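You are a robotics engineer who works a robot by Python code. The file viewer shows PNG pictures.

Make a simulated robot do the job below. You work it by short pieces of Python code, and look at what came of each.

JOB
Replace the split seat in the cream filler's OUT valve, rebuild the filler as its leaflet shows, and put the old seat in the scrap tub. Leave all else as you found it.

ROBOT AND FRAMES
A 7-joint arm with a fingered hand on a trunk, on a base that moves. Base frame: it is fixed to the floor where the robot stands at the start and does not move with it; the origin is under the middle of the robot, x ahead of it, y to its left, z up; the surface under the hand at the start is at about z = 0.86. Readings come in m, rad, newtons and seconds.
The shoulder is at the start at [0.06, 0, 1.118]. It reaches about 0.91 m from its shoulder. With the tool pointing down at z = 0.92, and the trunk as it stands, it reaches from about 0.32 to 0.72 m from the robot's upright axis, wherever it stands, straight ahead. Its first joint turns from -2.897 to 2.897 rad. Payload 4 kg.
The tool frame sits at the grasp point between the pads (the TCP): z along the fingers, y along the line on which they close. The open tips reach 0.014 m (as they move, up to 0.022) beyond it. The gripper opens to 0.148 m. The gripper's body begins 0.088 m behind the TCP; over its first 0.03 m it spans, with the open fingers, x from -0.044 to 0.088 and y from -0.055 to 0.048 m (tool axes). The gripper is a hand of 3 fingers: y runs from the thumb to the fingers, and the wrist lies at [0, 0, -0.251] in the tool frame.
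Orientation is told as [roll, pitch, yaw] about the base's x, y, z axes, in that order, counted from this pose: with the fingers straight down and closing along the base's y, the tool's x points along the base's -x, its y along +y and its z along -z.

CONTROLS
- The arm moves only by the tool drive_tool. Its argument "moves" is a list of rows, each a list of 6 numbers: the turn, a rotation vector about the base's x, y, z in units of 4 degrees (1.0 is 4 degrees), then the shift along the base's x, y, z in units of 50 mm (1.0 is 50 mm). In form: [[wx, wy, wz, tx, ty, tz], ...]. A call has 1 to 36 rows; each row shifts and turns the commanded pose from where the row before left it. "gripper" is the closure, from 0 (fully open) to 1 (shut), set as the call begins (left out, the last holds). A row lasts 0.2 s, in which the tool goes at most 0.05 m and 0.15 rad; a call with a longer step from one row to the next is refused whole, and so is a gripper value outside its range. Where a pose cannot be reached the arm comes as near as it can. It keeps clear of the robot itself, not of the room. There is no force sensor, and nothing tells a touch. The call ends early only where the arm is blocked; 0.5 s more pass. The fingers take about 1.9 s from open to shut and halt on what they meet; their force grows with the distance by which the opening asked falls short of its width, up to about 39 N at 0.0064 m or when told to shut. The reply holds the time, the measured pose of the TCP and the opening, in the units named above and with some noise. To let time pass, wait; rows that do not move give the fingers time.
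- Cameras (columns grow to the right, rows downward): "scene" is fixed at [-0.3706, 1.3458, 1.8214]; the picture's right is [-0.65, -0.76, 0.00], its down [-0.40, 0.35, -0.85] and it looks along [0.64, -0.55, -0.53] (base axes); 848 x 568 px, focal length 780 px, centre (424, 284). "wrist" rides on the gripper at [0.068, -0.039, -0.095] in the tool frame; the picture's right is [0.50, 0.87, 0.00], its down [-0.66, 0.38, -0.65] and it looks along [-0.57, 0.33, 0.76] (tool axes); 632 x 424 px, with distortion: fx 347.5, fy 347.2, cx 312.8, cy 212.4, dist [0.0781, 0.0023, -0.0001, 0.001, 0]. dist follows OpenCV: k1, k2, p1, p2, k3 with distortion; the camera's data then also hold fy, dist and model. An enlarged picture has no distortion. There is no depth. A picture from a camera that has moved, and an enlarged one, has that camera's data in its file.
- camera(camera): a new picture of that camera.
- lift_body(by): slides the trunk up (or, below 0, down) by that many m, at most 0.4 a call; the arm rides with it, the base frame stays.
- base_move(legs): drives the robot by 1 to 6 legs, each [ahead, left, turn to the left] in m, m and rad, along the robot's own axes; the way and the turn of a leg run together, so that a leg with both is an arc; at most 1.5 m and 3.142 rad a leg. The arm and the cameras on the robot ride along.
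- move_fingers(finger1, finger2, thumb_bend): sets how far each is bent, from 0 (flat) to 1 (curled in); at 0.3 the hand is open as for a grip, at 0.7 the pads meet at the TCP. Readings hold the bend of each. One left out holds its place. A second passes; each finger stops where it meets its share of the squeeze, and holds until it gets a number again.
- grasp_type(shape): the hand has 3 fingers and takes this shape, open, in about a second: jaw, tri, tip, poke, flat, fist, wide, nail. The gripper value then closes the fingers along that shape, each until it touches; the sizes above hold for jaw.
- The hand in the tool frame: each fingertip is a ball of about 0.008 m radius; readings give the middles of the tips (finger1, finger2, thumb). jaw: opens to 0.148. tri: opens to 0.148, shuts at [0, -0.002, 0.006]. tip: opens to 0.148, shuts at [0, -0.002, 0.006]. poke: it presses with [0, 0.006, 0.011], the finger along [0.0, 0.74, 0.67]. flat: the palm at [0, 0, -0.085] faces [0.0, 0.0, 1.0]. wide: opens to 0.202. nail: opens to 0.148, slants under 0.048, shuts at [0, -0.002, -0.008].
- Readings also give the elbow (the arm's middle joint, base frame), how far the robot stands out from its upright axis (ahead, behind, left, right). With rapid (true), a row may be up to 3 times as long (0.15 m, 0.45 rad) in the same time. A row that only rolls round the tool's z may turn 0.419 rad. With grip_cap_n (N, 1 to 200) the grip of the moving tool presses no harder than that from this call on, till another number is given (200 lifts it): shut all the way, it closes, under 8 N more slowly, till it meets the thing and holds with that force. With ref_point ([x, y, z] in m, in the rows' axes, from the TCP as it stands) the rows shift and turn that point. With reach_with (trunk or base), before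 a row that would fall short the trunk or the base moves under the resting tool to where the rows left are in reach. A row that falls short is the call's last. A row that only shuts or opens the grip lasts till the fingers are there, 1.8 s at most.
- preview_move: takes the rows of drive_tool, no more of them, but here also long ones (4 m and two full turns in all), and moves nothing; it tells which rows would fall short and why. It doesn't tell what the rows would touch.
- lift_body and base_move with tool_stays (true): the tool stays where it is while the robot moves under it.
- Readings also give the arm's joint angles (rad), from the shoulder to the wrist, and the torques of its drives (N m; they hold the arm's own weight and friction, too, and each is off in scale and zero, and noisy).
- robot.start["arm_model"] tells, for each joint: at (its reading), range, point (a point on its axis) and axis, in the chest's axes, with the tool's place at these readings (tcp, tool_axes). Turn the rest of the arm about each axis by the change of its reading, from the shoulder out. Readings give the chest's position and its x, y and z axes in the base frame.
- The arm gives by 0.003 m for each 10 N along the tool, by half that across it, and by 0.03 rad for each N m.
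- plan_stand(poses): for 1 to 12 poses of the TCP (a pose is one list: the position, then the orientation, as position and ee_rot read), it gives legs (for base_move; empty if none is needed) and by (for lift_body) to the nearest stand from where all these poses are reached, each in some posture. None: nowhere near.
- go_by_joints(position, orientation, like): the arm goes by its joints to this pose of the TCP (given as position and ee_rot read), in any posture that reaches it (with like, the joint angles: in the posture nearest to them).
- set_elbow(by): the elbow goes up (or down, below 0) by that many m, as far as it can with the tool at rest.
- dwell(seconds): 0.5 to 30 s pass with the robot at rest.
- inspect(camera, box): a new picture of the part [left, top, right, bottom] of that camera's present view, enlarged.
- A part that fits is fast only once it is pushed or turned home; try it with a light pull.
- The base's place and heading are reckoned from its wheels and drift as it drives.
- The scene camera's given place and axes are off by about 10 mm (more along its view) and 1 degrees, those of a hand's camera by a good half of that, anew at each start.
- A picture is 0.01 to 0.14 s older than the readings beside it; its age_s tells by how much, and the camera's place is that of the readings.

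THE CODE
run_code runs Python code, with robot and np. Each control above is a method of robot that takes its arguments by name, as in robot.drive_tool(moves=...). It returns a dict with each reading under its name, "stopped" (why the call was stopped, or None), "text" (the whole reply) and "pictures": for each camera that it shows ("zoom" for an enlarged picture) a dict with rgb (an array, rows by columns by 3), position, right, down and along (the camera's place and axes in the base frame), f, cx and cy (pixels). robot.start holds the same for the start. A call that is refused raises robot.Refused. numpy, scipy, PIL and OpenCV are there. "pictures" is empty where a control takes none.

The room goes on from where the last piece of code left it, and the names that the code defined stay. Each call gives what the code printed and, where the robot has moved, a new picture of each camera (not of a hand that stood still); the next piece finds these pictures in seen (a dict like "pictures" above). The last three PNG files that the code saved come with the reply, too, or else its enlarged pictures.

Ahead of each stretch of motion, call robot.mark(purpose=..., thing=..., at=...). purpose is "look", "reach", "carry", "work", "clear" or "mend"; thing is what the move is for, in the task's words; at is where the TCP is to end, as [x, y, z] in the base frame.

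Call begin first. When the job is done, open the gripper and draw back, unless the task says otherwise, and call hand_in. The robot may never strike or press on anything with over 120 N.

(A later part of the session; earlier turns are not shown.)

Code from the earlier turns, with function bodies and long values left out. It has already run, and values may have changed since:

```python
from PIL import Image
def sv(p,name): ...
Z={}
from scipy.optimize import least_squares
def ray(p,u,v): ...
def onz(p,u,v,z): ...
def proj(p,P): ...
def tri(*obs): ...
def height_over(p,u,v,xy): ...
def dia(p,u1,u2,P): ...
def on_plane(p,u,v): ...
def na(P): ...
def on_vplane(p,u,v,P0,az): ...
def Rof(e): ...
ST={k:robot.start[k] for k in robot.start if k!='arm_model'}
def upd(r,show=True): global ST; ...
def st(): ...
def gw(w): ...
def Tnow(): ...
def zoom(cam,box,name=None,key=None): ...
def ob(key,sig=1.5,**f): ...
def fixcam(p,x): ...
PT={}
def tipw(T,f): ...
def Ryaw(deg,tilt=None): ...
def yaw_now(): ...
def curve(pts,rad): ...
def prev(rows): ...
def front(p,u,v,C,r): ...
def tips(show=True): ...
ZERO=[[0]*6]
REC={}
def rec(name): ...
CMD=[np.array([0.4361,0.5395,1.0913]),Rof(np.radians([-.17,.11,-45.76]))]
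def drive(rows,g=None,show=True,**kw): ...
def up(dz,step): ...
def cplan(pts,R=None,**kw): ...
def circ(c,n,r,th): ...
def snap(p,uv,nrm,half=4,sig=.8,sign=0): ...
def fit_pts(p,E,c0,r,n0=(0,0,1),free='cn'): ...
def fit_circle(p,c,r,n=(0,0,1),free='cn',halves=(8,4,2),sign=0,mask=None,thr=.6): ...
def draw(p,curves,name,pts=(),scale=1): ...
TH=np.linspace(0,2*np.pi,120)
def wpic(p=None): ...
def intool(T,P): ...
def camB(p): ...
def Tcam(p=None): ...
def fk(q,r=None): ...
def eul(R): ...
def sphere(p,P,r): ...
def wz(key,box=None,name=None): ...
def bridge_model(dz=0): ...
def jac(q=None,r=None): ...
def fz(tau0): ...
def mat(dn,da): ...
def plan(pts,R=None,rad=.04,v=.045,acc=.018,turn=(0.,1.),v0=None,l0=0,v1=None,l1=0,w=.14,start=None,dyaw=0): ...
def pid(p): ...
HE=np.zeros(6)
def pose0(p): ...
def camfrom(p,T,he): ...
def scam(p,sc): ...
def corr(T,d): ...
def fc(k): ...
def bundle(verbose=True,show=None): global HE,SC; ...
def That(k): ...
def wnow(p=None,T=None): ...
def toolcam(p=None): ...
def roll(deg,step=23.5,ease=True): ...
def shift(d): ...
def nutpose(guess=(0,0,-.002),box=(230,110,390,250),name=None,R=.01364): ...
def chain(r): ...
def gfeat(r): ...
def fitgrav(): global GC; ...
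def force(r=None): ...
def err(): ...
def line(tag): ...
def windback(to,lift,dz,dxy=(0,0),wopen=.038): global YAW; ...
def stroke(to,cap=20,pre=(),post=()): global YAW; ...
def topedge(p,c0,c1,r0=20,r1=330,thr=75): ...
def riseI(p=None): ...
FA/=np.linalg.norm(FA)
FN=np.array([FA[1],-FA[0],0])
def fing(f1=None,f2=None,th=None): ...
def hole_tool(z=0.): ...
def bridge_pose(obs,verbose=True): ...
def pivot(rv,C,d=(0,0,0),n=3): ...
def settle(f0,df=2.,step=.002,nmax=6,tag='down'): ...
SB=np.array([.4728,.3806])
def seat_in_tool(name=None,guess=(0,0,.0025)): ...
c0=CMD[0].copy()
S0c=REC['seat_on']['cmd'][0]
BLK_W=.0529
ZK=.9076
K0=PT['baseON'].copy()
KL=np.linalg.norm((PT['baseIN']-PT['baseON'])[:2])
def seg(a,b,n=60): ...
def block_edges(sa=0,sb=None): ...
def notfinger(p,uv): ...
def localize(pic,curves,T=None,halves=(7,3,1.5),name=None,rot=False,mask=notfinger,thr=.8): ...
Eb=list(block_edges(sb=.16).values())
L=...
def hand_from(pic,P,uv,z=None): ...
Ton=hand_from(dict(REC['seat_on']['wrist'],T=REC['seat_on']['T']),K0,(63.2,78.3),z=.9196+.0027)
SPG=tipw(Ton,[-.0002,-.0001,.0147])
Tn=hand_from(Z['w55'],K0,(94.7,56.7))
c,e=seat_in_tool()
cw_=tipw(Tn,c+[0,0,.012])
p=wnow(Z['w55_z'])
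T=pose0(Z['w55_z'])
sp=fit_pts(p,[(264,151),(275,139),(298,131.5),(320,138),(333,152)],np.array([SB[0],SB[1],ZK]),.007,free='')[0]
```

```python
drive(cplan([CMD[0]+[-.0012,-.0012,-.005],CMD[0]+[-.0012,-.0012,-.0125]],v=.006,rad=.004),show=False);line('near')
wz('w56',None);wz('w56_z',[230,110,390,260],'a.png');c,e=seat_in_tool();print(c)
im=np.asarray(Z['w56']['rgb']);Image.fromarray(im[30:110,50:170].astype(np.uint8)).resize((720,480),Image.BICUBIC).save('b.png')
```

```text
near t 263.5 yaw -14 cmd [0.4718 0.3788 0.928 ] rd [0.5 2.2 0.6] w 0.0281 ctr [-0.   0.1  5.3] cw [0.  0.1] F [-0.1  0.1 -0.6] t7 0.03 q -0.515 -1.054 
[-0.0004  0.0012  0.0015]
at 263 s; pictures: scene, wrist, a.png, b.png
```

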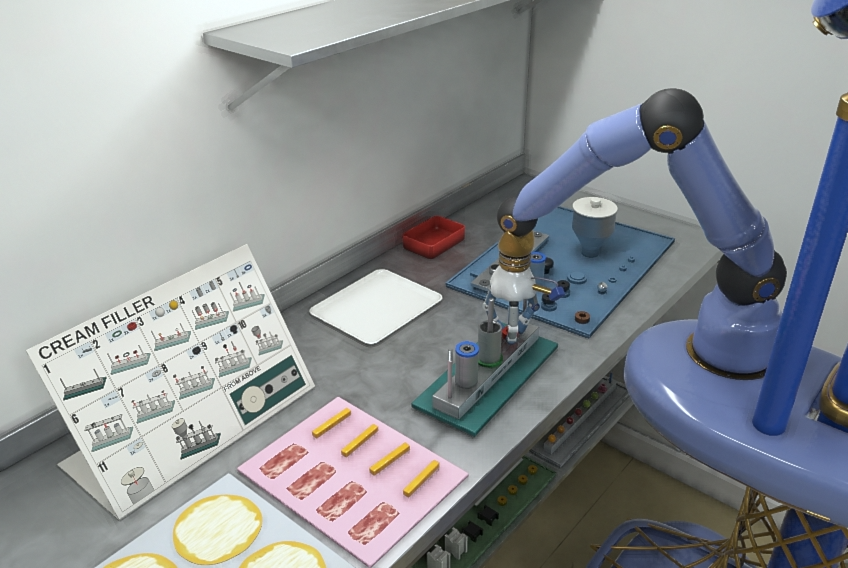

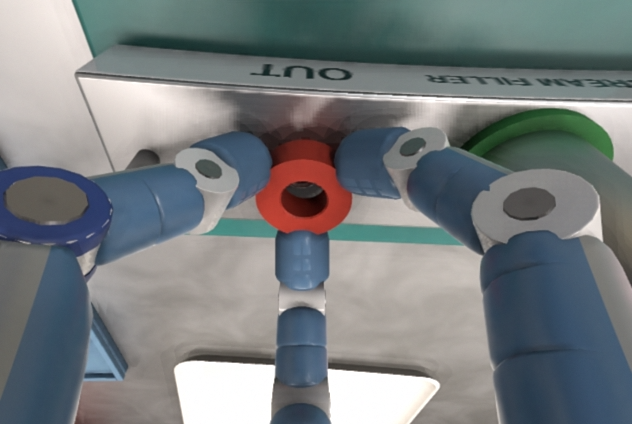

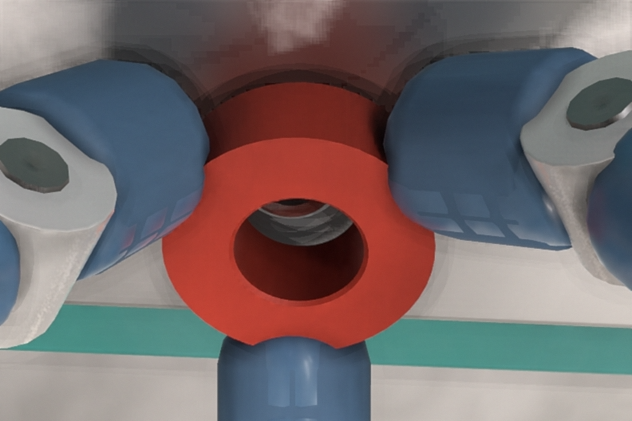

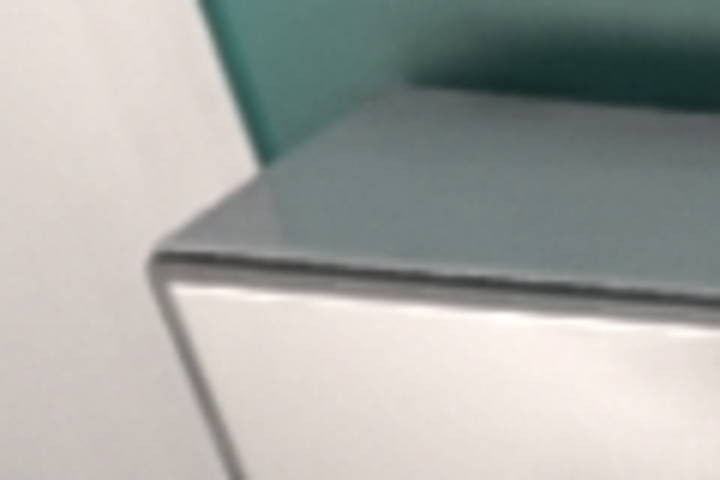

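```python
Tn=hand_from(Z['w56'],K0,(75.3,72.8));cw_=tipw(Tn,c+[0,0,.012]);d=SPG-cw_;print(Tn[0],d)
dd=np.r_[np.clip(d[:2]*.7,-.001,.001),0]
robot.mark(purpose='work',thing='new seat',at=[SB[0],SB[1],0.921])
drive(shift(dd+[0,0,-.002])+up(-.004,.002),show=False);line('in');wz('w57_z',[230,110,390,260],'a.png')
settle(0,4,.0015,nmax=4);print(seat_in_tool());wz('w58_z',[230,110,390,260],'b.png');zoom('scene',[485,305,545,360],'c.png')
```

```text
[0.473  0.381  0.9289] [ 0.0002 -0.0013 -0.0078]
in t 264.4 yaw -14 cmd [0.4719 0.3779 0.922 ] rd [-1.2  1.1  0. ] w 0.0281 ctr [-0.   0.1  5.3] cw [0.  0.1] F [-0.1 -0.3  0. ] t7 0.03 q -0.504 -1.065 
down t 265.0 yaw -14 cmd [0.4719 0.3779 0.9205] rd [0.8 1.7 0.8] w 0.0281 ctr [-0.   0.1  5.3] cw [0.  0.1] F [-0.4 -0.4  1.4] t7 0.0 q -0.504 -1.068 
down t 265.4 yaw -14 cmd [0.4719 0.3779 0.919 ] rd [-0.   0.5  1.1] w 0.0282 ctr [-0.   0.1  5.3] cw [0.  0.1] F [ 0.3 -0.   0.5] t7 0.05 q -0.503 -1.068 
down t 266.0 yaw -14 cmd [0.4719 0.3779 0.9175] rd [-0.   0.5  2.4] w 0.0284 ctr [0.1 0.  5.3] cw [-0.  0.] F [-0.4 -0.4  5.3] t7 0.0 q -0.503 -1.068 
(array([-0.0005,  0.0013,  0.0013]), np.float64(1.9259249858875546e-05))
at 266 s; pictures: scene, wrist, a.png, b.png, c.png
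```

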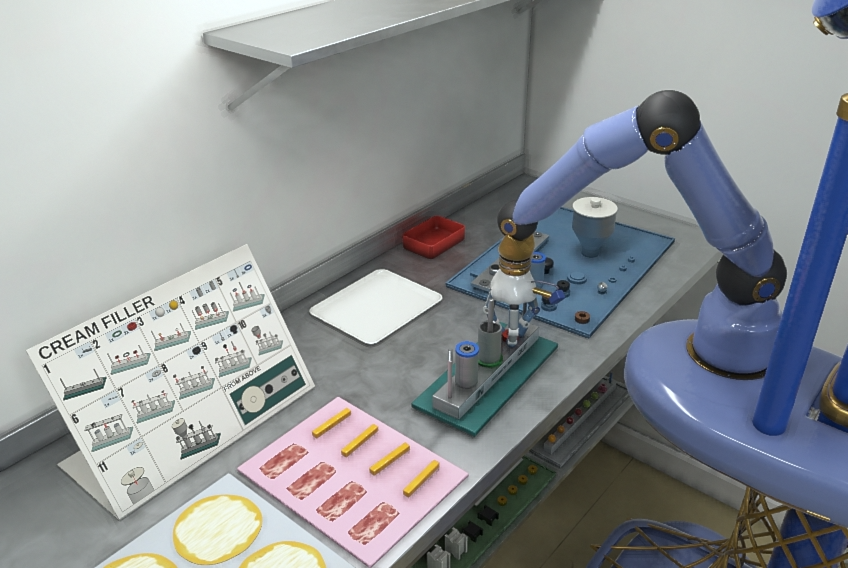

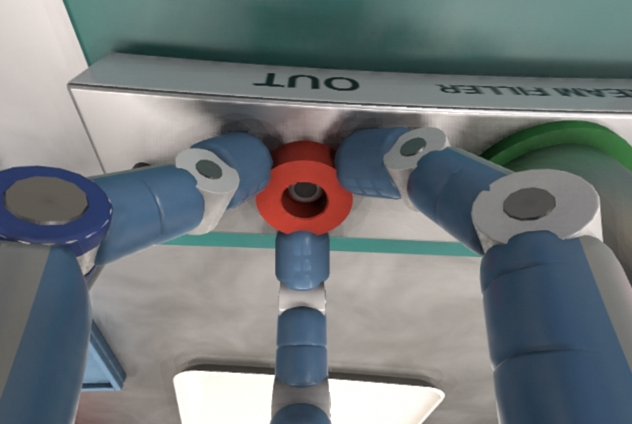

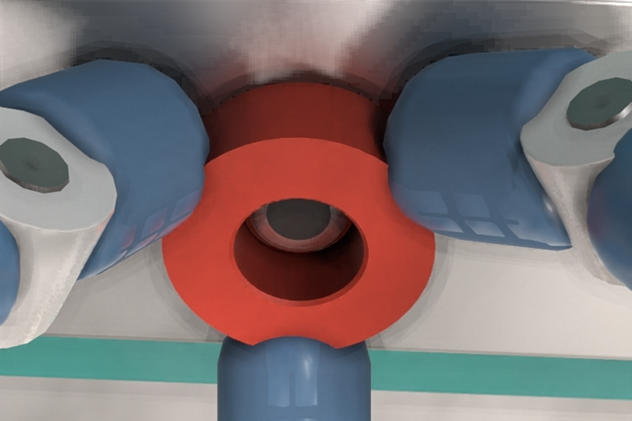

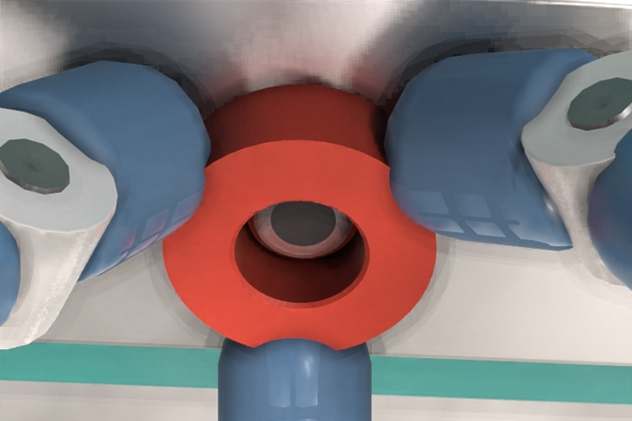

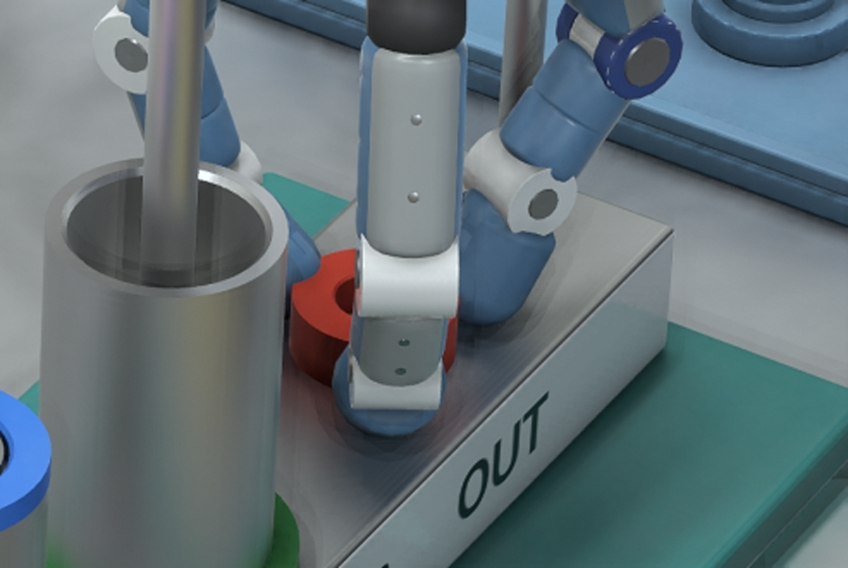

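```python
robot.mark(purpose='clear',thing='new seat',at=[SB[0],SB[1],0.95])
drive(shift([0,0,.002])+ZERO+list(cplan([CMD[0]+[0,0,.028]],v=.02)),g=gw(.042),show=False);line('up')
wz('w59',None);wz('w59_z',[230,70,390,220],'a.png')
p=wnow(Z['w59_z']);c,n,r,e=fit_circle(p,np.array([SB[0],SB[1],.9196]),.016,free='c',halves=(12,5,2));print('seat',c,e,pose0(Z['w59'])[0])
bp=REC['ball_park']['cmd'][0]+[-.0008,-.0003,0]
robot.mark(purpose='reach',thing='OUT valve ball',at=[bp[0],bp[1],0.890])
c0=CMD[0].copy()
drive(cplan([[c0[0],c0[1],1.065],[bp[0],bp[1]+.1,1.05],[bp[0],bp[1],.98],[bp[0],bp[1],0.912]],rad=[.025,.08,.04],v1=.015,l1=.015),g=gw(.036),show=False);line('over')
wz('w60_z',[230,80,390,230],'b.png');zoom('scene',[485,305,545,360],'c.png')
```

```text
up t 267.3 yaw -14 cmd [0.4719 0.3779 0.9475] rd [-1.1  0.1 -0.7] w 0.0436 ctr [-1.   1.   5.2] cw [1.3 0.7] F [ 0.2 -0.1  0.1] t7 0.03 q -0.529 -1.03 
seat [0.4729 0.3805 0.9196] 1.2898898327309144e-05 [0.4709 0.3779 0.9469]
over t 270.6 yaw -14 cmd [0.4895 0.0591 0.912 ] rd [-0.7  0.1 -0.6] w 0.0363 ctr [-0.6  0.6  5.9] cw [0.7 0.4] F [-0.4  0.   0.1] t7 0.07 q -0.681 -2.053
at 271 s; pictures: scene, wrist, a.png, b.png, c.png
```

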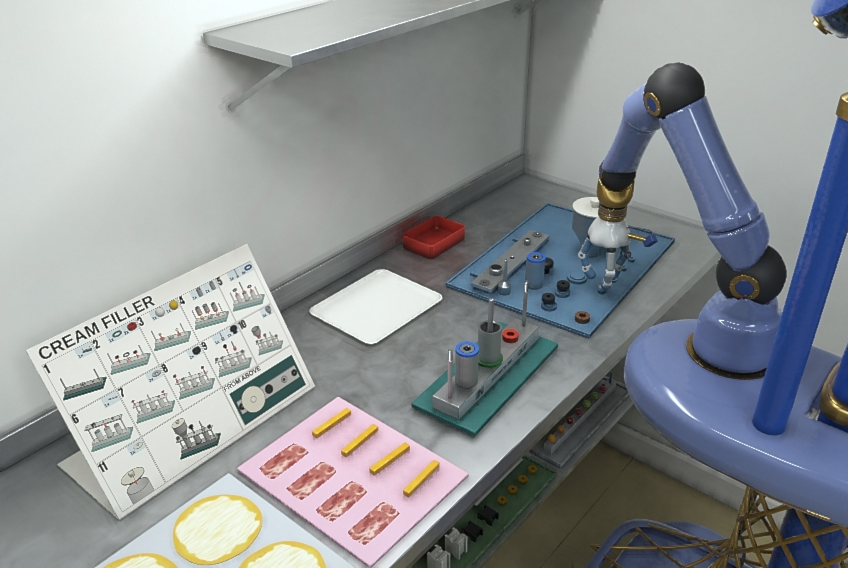

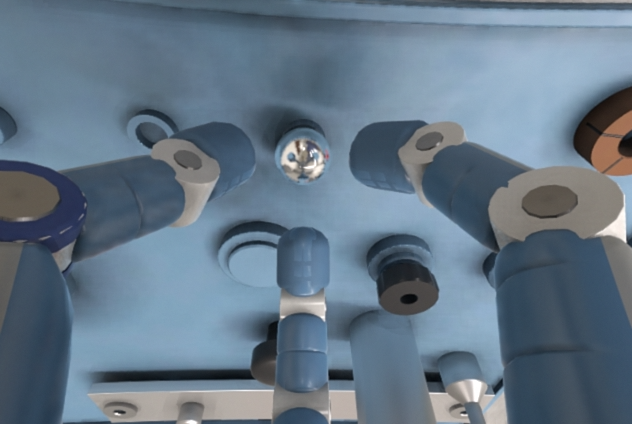

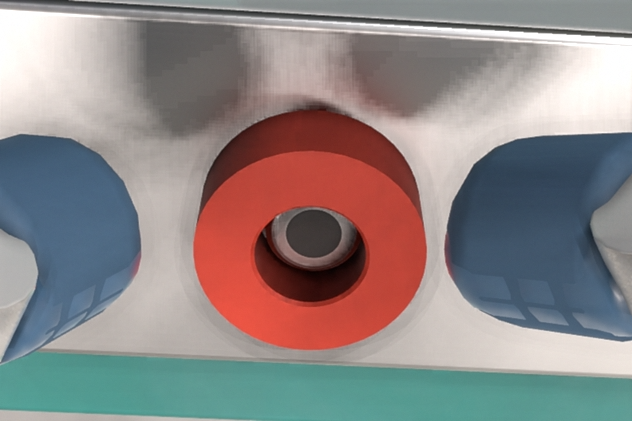

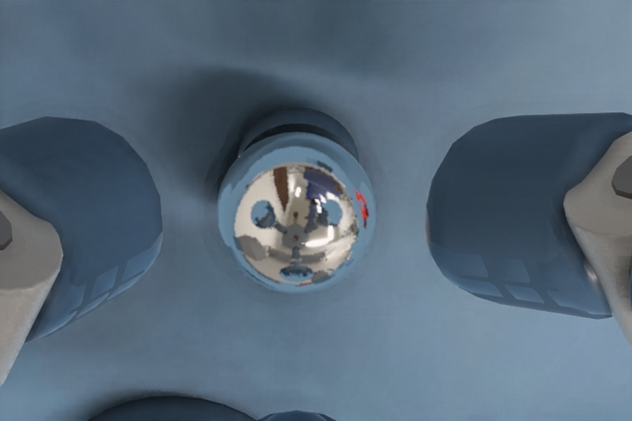

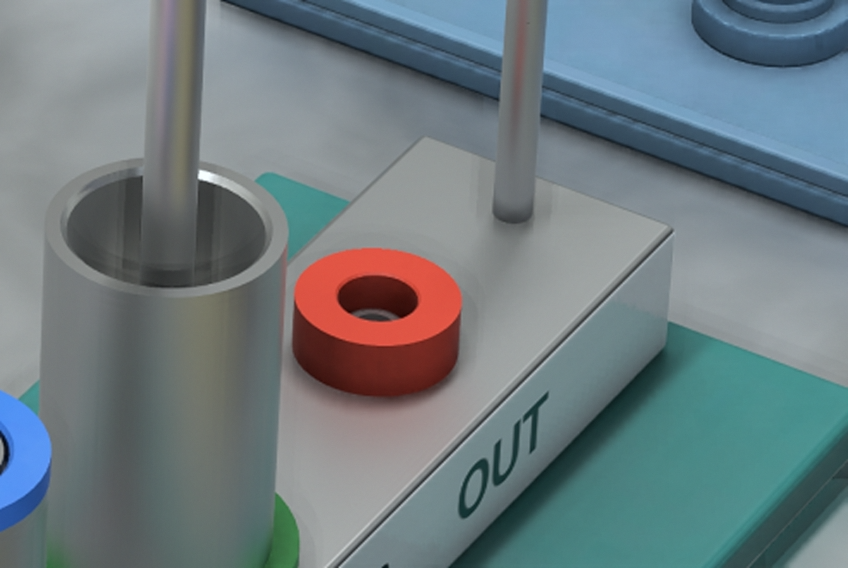

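```python
p=wnow(Z['w60_z']);T=pose0(Z['w60_z']);Bc=onz(p,297,212,.8845);d=Bc+[0,0,.0052]-T[0];print(d);d[:2]=np.clip(d[:2]*.5,-.001,.001)
drive(cplan([CMD[0]+d],v=.012),show=False);line('at')
drive(ZERO,g=gw(.016),grip_cap_n=12,show=False);line('grip');tips();wz('w61_z',[230,110,390,260],'a.png')
assert ST['gripper_width']>.019
robot.mark(purpose='carry',thing='OUT valve ball',at=[SB[0],SB[1],0.933])
drive(up(.005,.0025),show=False);line('lift');wz('w62_z',[230,110,390,260],'b.png')
print(np.abs(np.asarray(Z['w61_z']['rgb'],float)-Z['w62_z']['rgb'])[200:320,200:390].mean())
```

```text
[-0.0003  0.0001 -0.0222]
at t 271.3 yaw -14 cmd [0.4894 0.0592 0.8898] rd [-0.4  0.1 -0.3] w 0.0363 ctr [-0.6  0.6  5.9] cw [0.7 0.4] F [-0.4  0.1 -0.3] t7 -0.01 q -0.621 -2.096 
grip t 272.5 yaw -14 cmd [0.4894 0.0592 0.8898] rd [-0.4  0.3 -0.1] w 0.0201 ctr [0.6 1.1 4.5] cw [-0.3  1.2] F [-0.2  0.1 -0.3] t7 -0.03 q -0.621 -2.096 
   tips [[0.015, 0.009, 0.0048], [-0.0142, 0.0084, 0.0044], [0.0007, -0.0153, 0.0044]] centre(tool) [0.0006 0.0011] d 0.0169 world [0.4887 0.0607 0.8852]
lift t 273.3 yaw -14 cmd [0.4894 0.0592 0.8948] rd [ 0.6 -0.6 -0. ] w 0.0199 ctr [0.6 1.1 4.5] cw [-0.3  1.3] F [-0.3  0.2 -0.6] t7 0.03 q -0.632 -2.084 
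7.278187134502924
at 273 s; pictures: scene, wrist, a.png, b.png
```

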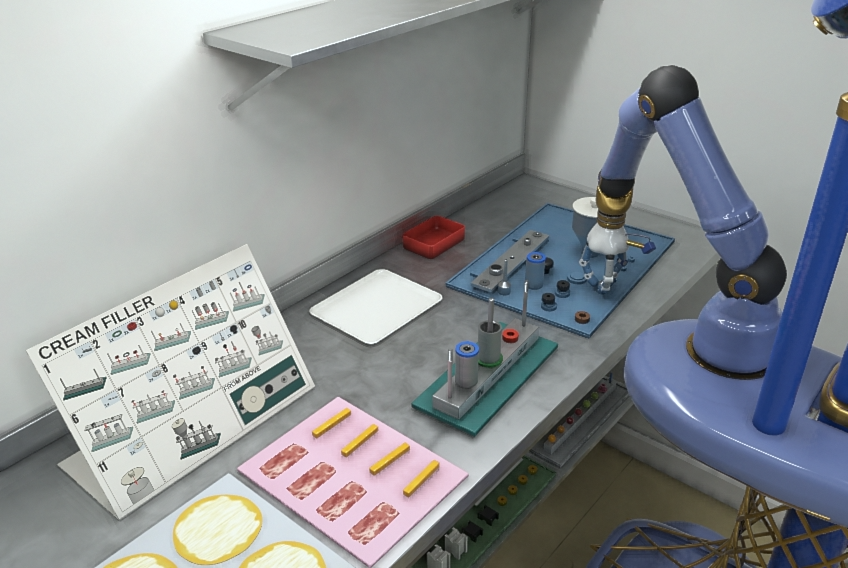

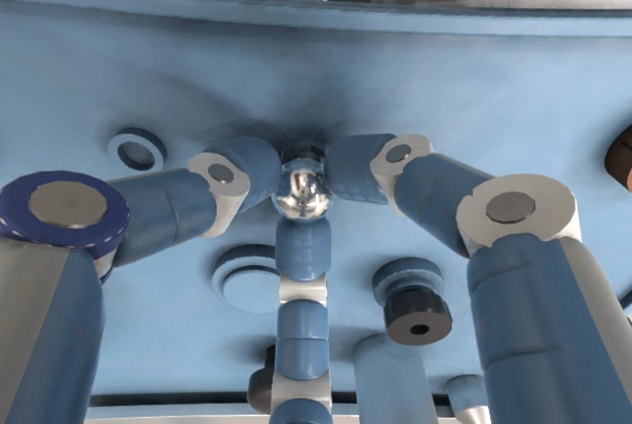

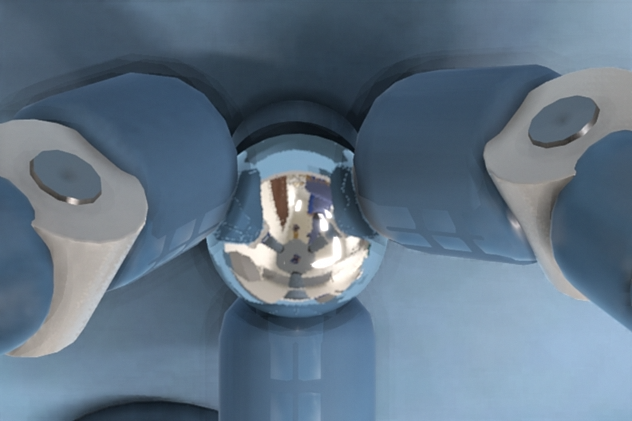

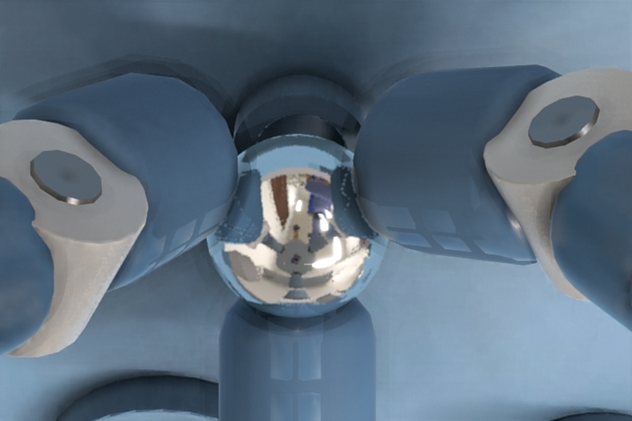

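```python
c0=CMD[0].copy();tb_=np.array([.4728,.3796])
drive(cplan([[c0[0],c0[1]+.015,1.05],[tb_[0],tb_[1],1.07],[tb_[0],tb_[1],0.944]],rad=[.09,.028],v=.042,acc=.014,v1=.012,l1=.015),show=False);line('over')
wz('w63_z',[230,80,390,230],'a.png')
p=wnow(Z['w63_z']);T=pose0(Z['w63_z']);c,n,r,e=fit_circle(p,np.array([.4729,.3805,.9196]),.016,free='',halves=(14,5,2),mask=lambda u,v:v<190);print(c,e,T[0]);draw(p,[circ(c,n,r,TH)],'a.png')
```

```text
over t 276.9 yaw -14 cmd [0.4728 0.3796 0.944 ] rd [-3.8 -0.5  0.1] w 0.0201 ctr [0.6 1.1 4.5] cw [-0.3  1.2] F [-0.1  0.1 -0.8] t7 0.04 q -0.539 -1.037 
[0.4729 0.3795 0.9196] 1.4029938438200884e-05 [0.47   0.3796 0.9445]
at 277 s; pictures: scene, wrist, a.png
```

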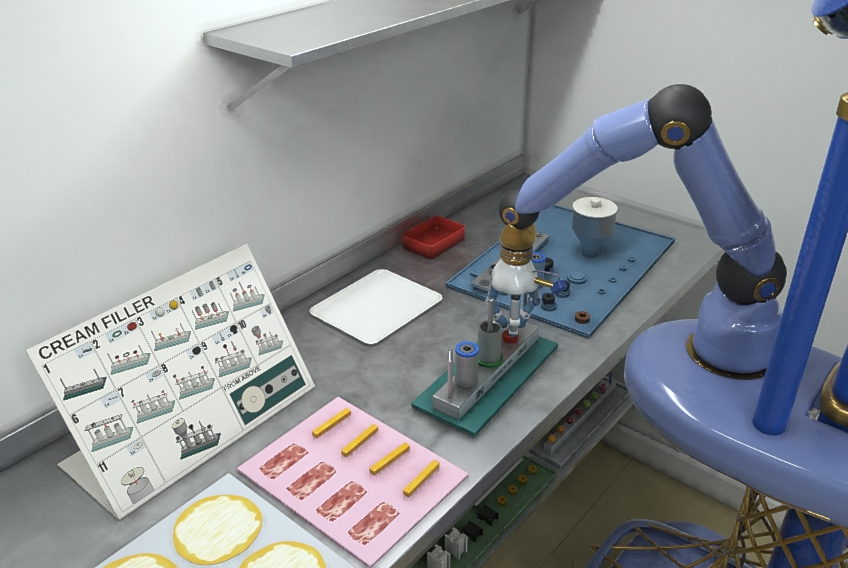

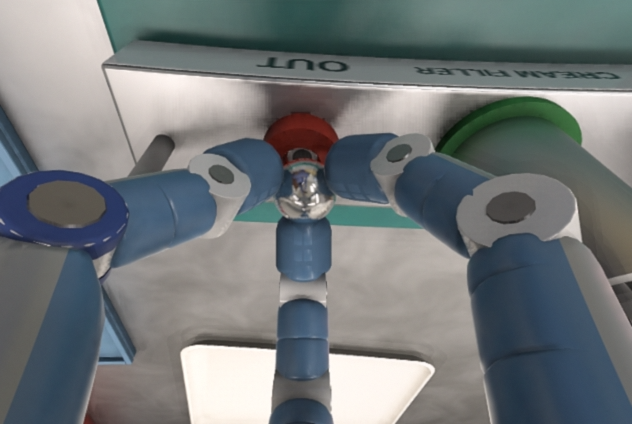

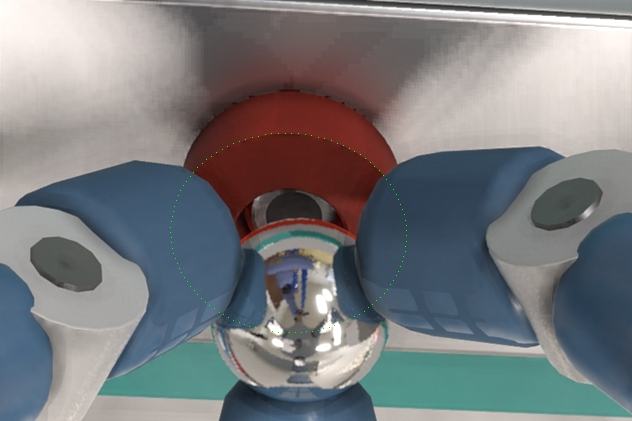

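```python
drive(cplan([CMD[0]+[.0018,-.001,-.004],CMD[0]+[.0018,-.001,-.0105]],v=.005,rad=.003),show=False);line('down');wz('w64_z',[230,110,390,260],'a.png')
settle(0,1.2,.0015,nmax=3)
robot.mark(purpose='clear',thing='OUT valve ball',at=[SB[0],SB[1],0.96])
drive(ZERO*2+list(cplan([CMD[0]+[0,0,.028]],v=.02)),g=gw(.036),show=False);line('up');wz('w65_z',[230,70,390,220],'b.png')
tp=REC['tube_park']['cmd'][0]+[.0005,.0005,0]
robot.mark(purpose='reach',thing='OUT valve tube',at=[tp[0],tp[1],0.917])
c0=CMD[0].copy()
drive(cplan([[c0[0],c0[1],1.06],[0.535,0.36,1.065],[tp[0],tp[1],1.035],[tp[0],tp[1],0.965]],Ryaw(-28),rad=[.02,.04,.035],turn=(.3,.85)),g=gw(.058),show=False);YAW=-28.;line('over')
wz('w66_z',[200,40,410,230]);p=wnow(Z['w66_z']);c,n,r,e=fit_circle(p,np.array([tp[0],tp[1],.9435]),.02095,free='c',halves=(12,5,2));print('ring',c,r,e,pose0(Z['w66_z'])[0])
zoom('scene',[485,305,545,360],'c.png')
```

```text
down t 277.9 yaw -14 cmd [0.4746 0.3786 0.9335] rd [-1.9 -0.7 -0.8] w 0.02 ctr [0.6 1.1 4.5] cw [-0.3  1.2] F [-0.2  0.  -0.6] t7 -0.01 q -0.524 -1.056 
down t 278.5 yaw -14 cmd [0.4746 0.3786 0.932 ] rd [-2.1 -0.6  0.3] w 0.0204 ctr [0.6 1.1 4.5] cw [-0.3  1.3] F [-0.8 -0.3  3.5] t7 -0.02 q -0.522 -1.058 
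up t 280.6 yaw -14 cmd [0.4746 0.3786 0.96  ] rd [-2.5  0.7  2. ] w 0.0361 ctr [-0.1 -0.5  5.1] cw [-0.  -0.5] F [ 0. -0. -0.] t7 0.04 q -0.548 -1.014 
over t 283.4 yaw -28 cmd [0.6133 0.1457 0.965 ] rd [0.3 1.2 0.2] w 0.0574 ctr [ 0.5 -0.3  6.2] cw [-0.6 -0. ] F [-0.1 -0.4  0. ] t7 0.01 q -0.644 -1.438 
ring [0.6131 0.147  0.9442] 0.02095 3.273573468364627e-05 [0.6142 0.1474 0.9658]
at 283 s; pictures: scene, wrist, a.png, b.png, c.png
```

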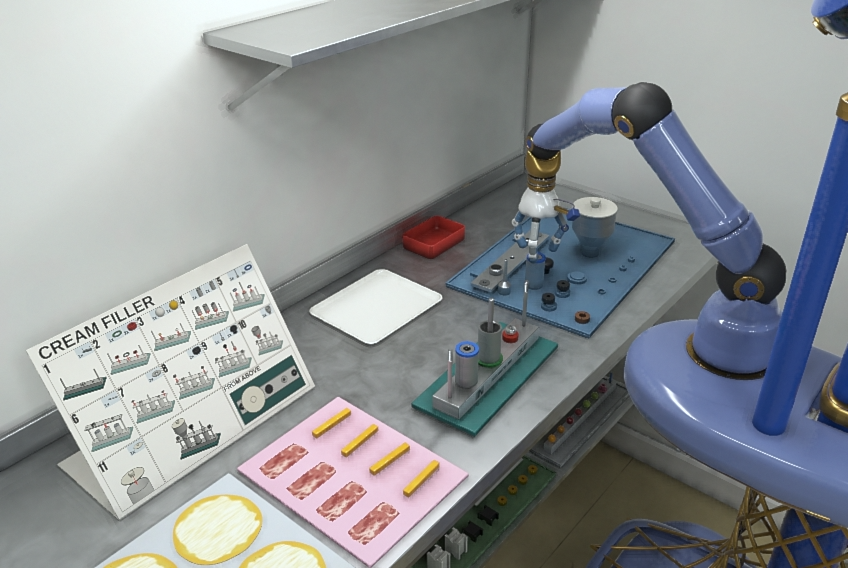

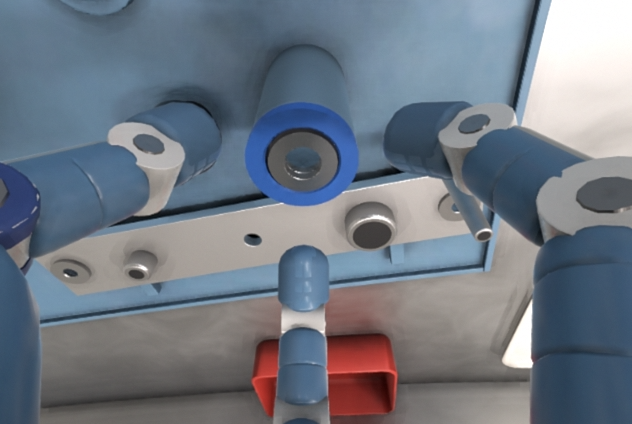

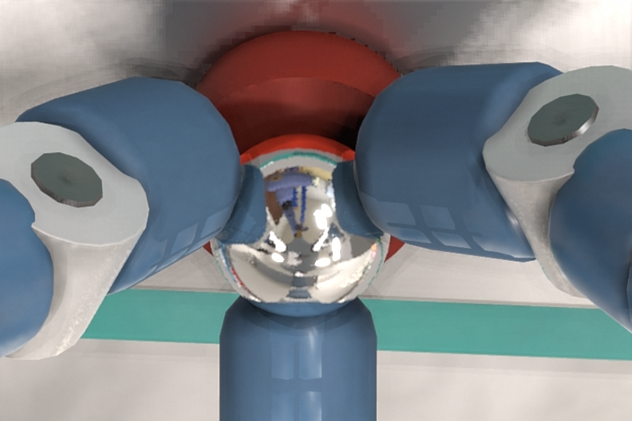

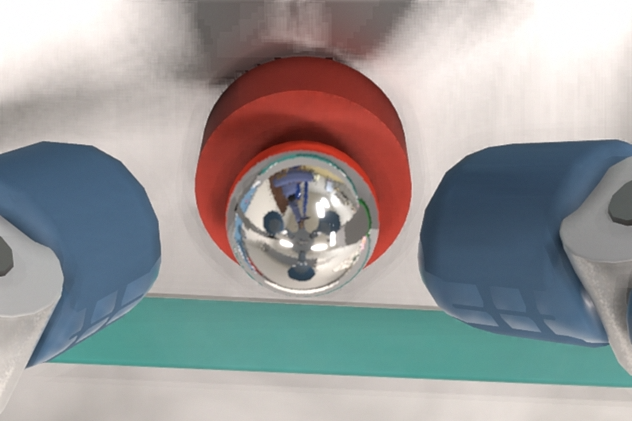

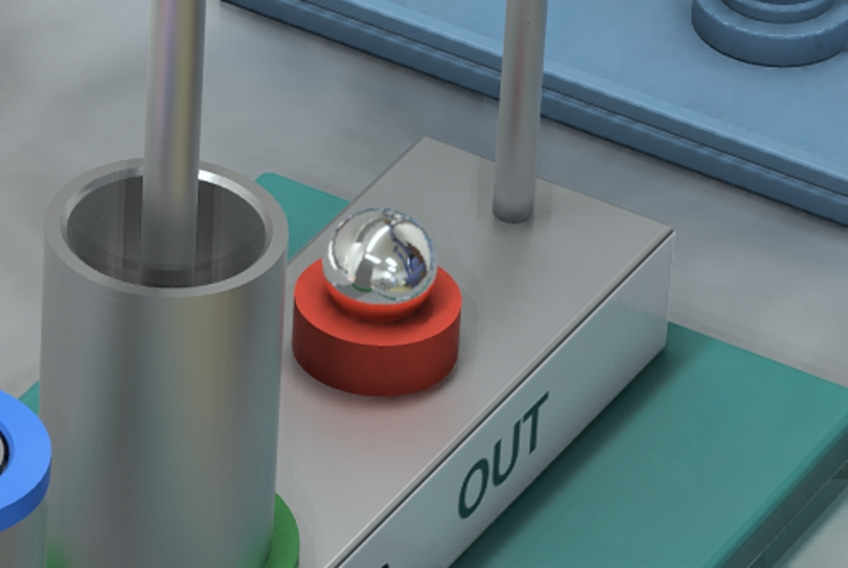

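```python
drive(cplan([CMD[0]+[-.0007,-.0003,-.015],CMD[0]+[-.0007,-.0003,-.0465]],v=.02,rad=.01),show=False);line('at')
drive(ZERO,g=gw(.036),grip_cap_n=25,show=False);line('grip');tips();wz('w67_z',[200,120,410,330],'a.png')
robot.mark(purpose='carry',thing='OUT valve tube',at=[SB[0],SB[1],0.957])
c0=CMD[0].copy();t2=REC['tube_l2']['cmd'][0]+[.0005,-.001,0]
drive(cplan([[c0[0],c0[1],1.02],[0.535,0.38,1.055],[t2[0],t2[1],1.045],t2],rad=[.04,.04,.02],v=.04,acc=.012,v0=.01,l0=.008,v1=.012,l1=.012),show=False);line('over');tips()
wz('w68',None);wz('w68_z',[200,30,410,230],'b.png');zoom('scene',[480,290,550,360],'c.png','s_tube2')
```

```text
at t 284.4 yaw -28 cmd [0.6126 0.1454 0.9185] rd [ 1.1  1.  -1.3] w 0.0577 ctr [ 0.5 -0.3  6.2] cw [-0.6 -0. ] F [-0.3 -0.3 -0. ] t7 -0.03 q -0.585 -1.473 
grip t 285.9 yaw -28 cmd [0.6126 0.1454 0.9185] rd [ 1.3  1.2 -1.6] w 0.04 ctr [0.6 0.1 4.6] cw [-0.5  0.4] F [-0.  -0.  -1.1] t7 -0.02 q -0.585 -1.475 
   tips [[0.0221, 0.0122, 0.0046], [-0.021, 0.0121, 0.0049], [-0.0001, -0.0246, 0.0044]] centre(tool) [0.0006 0.0001] d 0.0334 world [0.6134 0.147  0.9123]
over t 289.4 yaw -28 cmd [0.4726 0.3796 0.997 ] rd [-0.6  0.2 -0.7] w 0.04 ctr [0.6 0.1 4.6] cw [-0.5  0.3] F [ 0.3  0.2 -4.2] t7 -0.03 q -0.639 -0.742 
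   tips [[0.0221, 0.0122, 0.0046], [-0.021, 0.0121, 0.0049], [-0.0001, -0.0246, 0.0044]] centre(tool) [0.0006 0.0001] d 0.0334 world [0.4715 0.3801 0.9917]
at 289 s; pictures: scene, wrist, a.png, b.png, c.png
```

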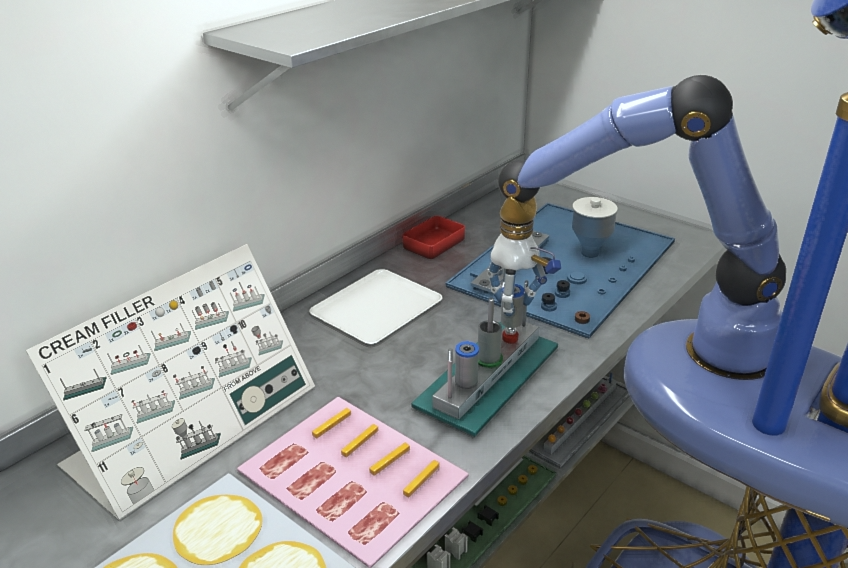

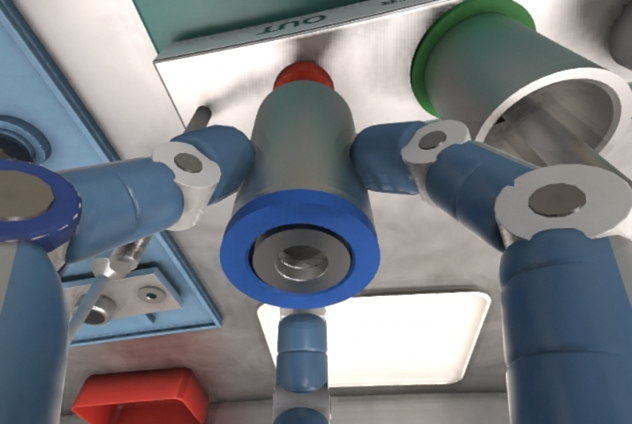

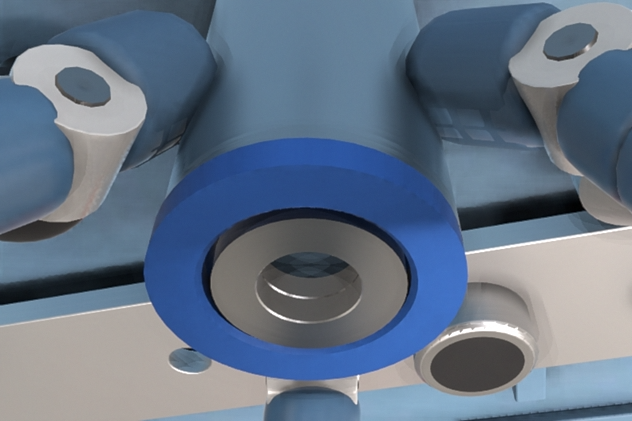

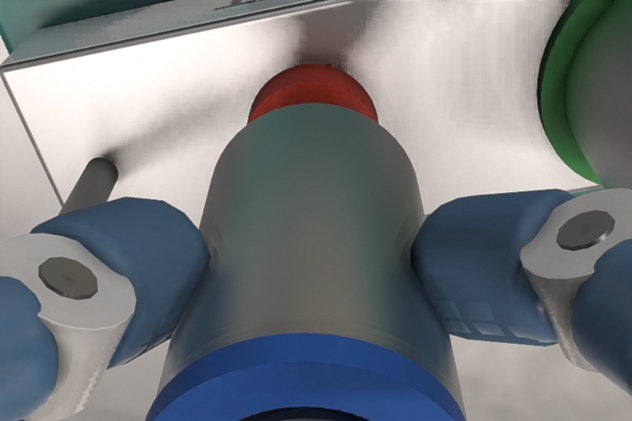

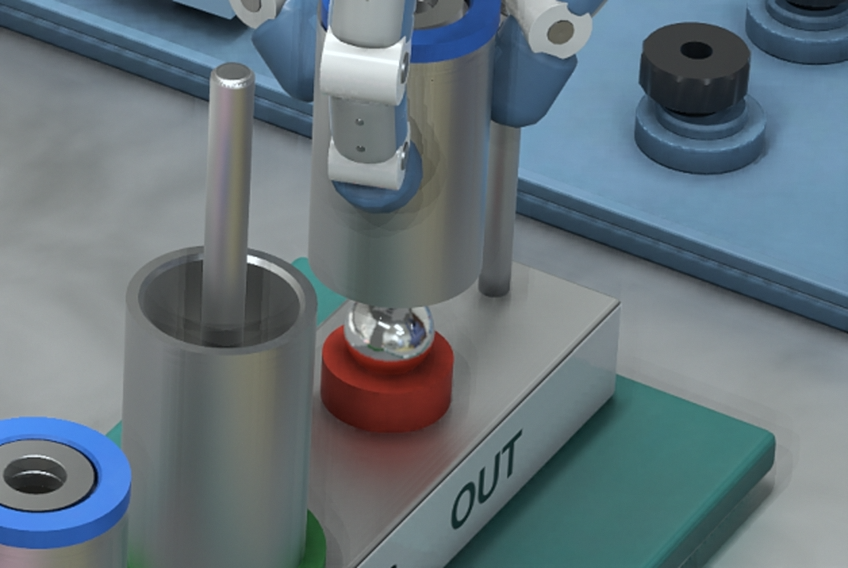

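```python
import inspect as _i
robot.mark(purpose="carry",thing="OUT tube with blue ring",at=[0.4726,0.3796,0.956])
f0,_=line('hover')
drive([[0,0,0,0,0,-.1],[0,0,0,0,0,-.14],[0,0,0,0,0,-.12],[0,0,0,0,0,-.1],[0,0,0,0,0,-.06]],show=False);line('d1')
zoom('scene',[480,290,550,360],'a.png','s1')
wz('w1',None,'b.png')
```

```text
hover t 289.4 yaw -28 cmd [0.4726 0.3796 0.997 ] rd [-0.6  0.2 -0.7] w 0.04 ctr [0.6 0.1 4.6] cw [-0.5  0.3] F [ 0.3  0.2 -4.2] t7 -0.03 q -0.639 -0.742 
d1 t 290.9 yaw -28 cmd [0.4726 0.3796 0.971 ] rd [-0.5 -0.2  0.3] w 0.04 ctr [0.6 0.1 4.6] cw [-0.5  0.3] F [-0.  -0.1 -3. ] t7 -0.04 q -0.609 -0.775
at 291 s; pictures: scene, wrist, a.png, b.png
```

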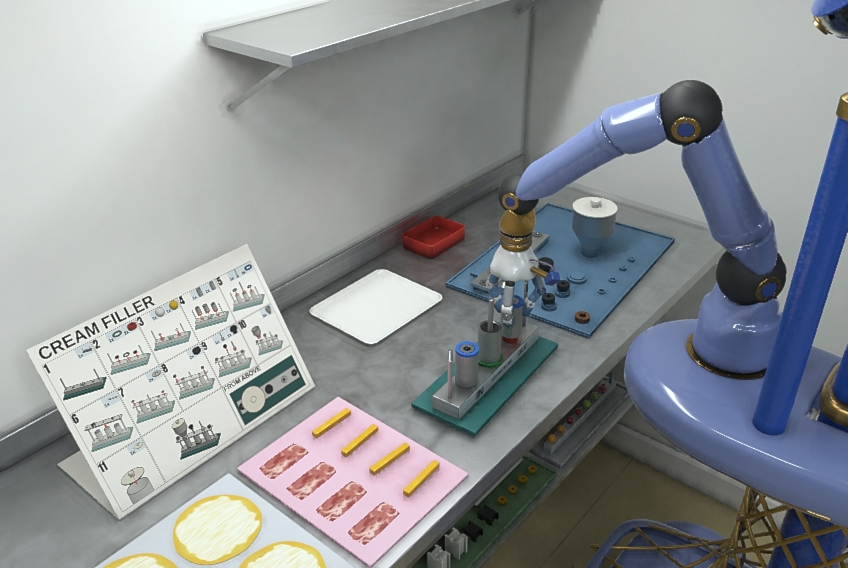

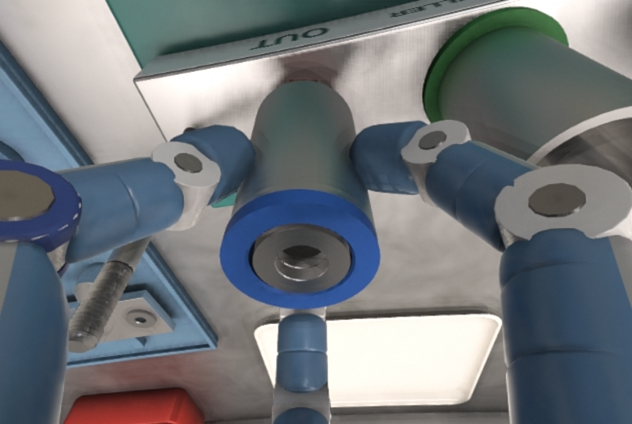

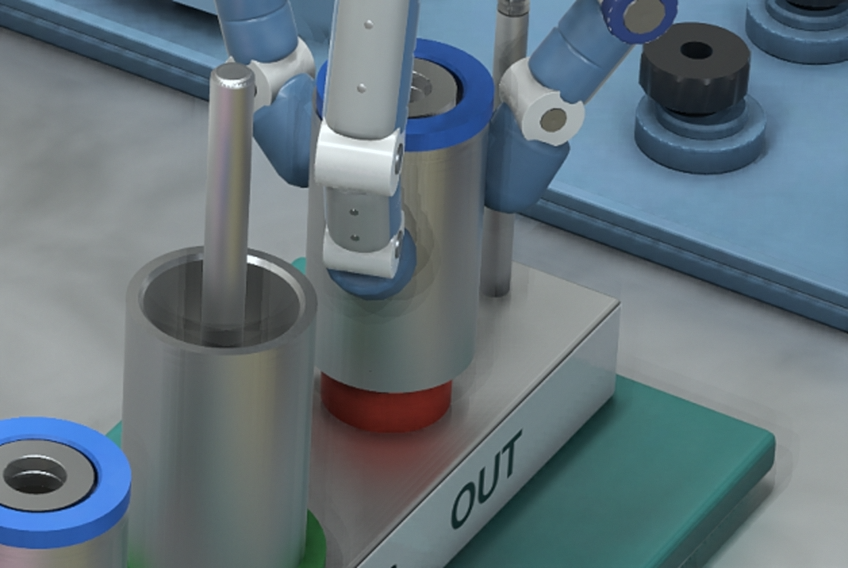

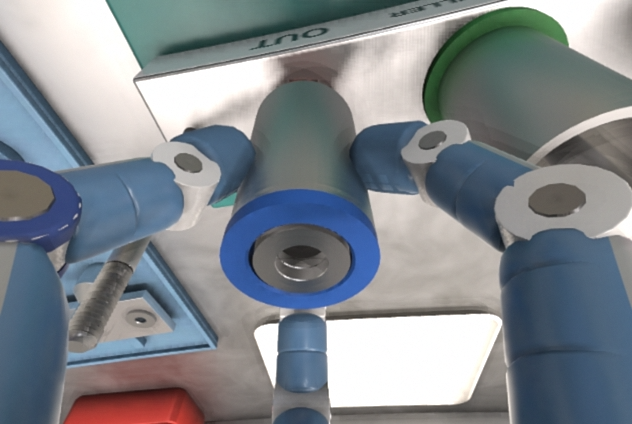

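```python
drive([[0,0,0,0,0,-.08],[0,0,0,0,0,-.08],[0,0,0,0,0,-.06]],show=False);line('d2')
if force()[0][2]<1:
    drive([[0,0,0,0,0,-.05],[0,0,0,0,0,-.04]],show=False);line('d3')
zoom('scene',[480,290,550,360],'a.png','s1')
wz('w1',None,'b.png')
```

```text
d2 t 291.8 yaw -28 cmd [0.4726 0.3796 0.96  ] rd [ 0.2  1.1 -0.5] w 0.04 ctr [0.6 0.1 4.6] cw [-0.5  0.3] F [ 0.2 -0.2 -2.5] t7 0.0 q -0.625 -0.805 
d3 t 292.6 yaw -28 cmd [0.4726 0.3796 0.9555] rd [ 0.5 -0.  -0.4] w 0.04 ctr [0.6 0.1 4.6] cw [-0.5  0.3] F [-0.2 -0.2 -1.6] t7 0.0 q -0.618 -0.813
at 293 s; pictures: scene, wrist, a.png, b.png
```

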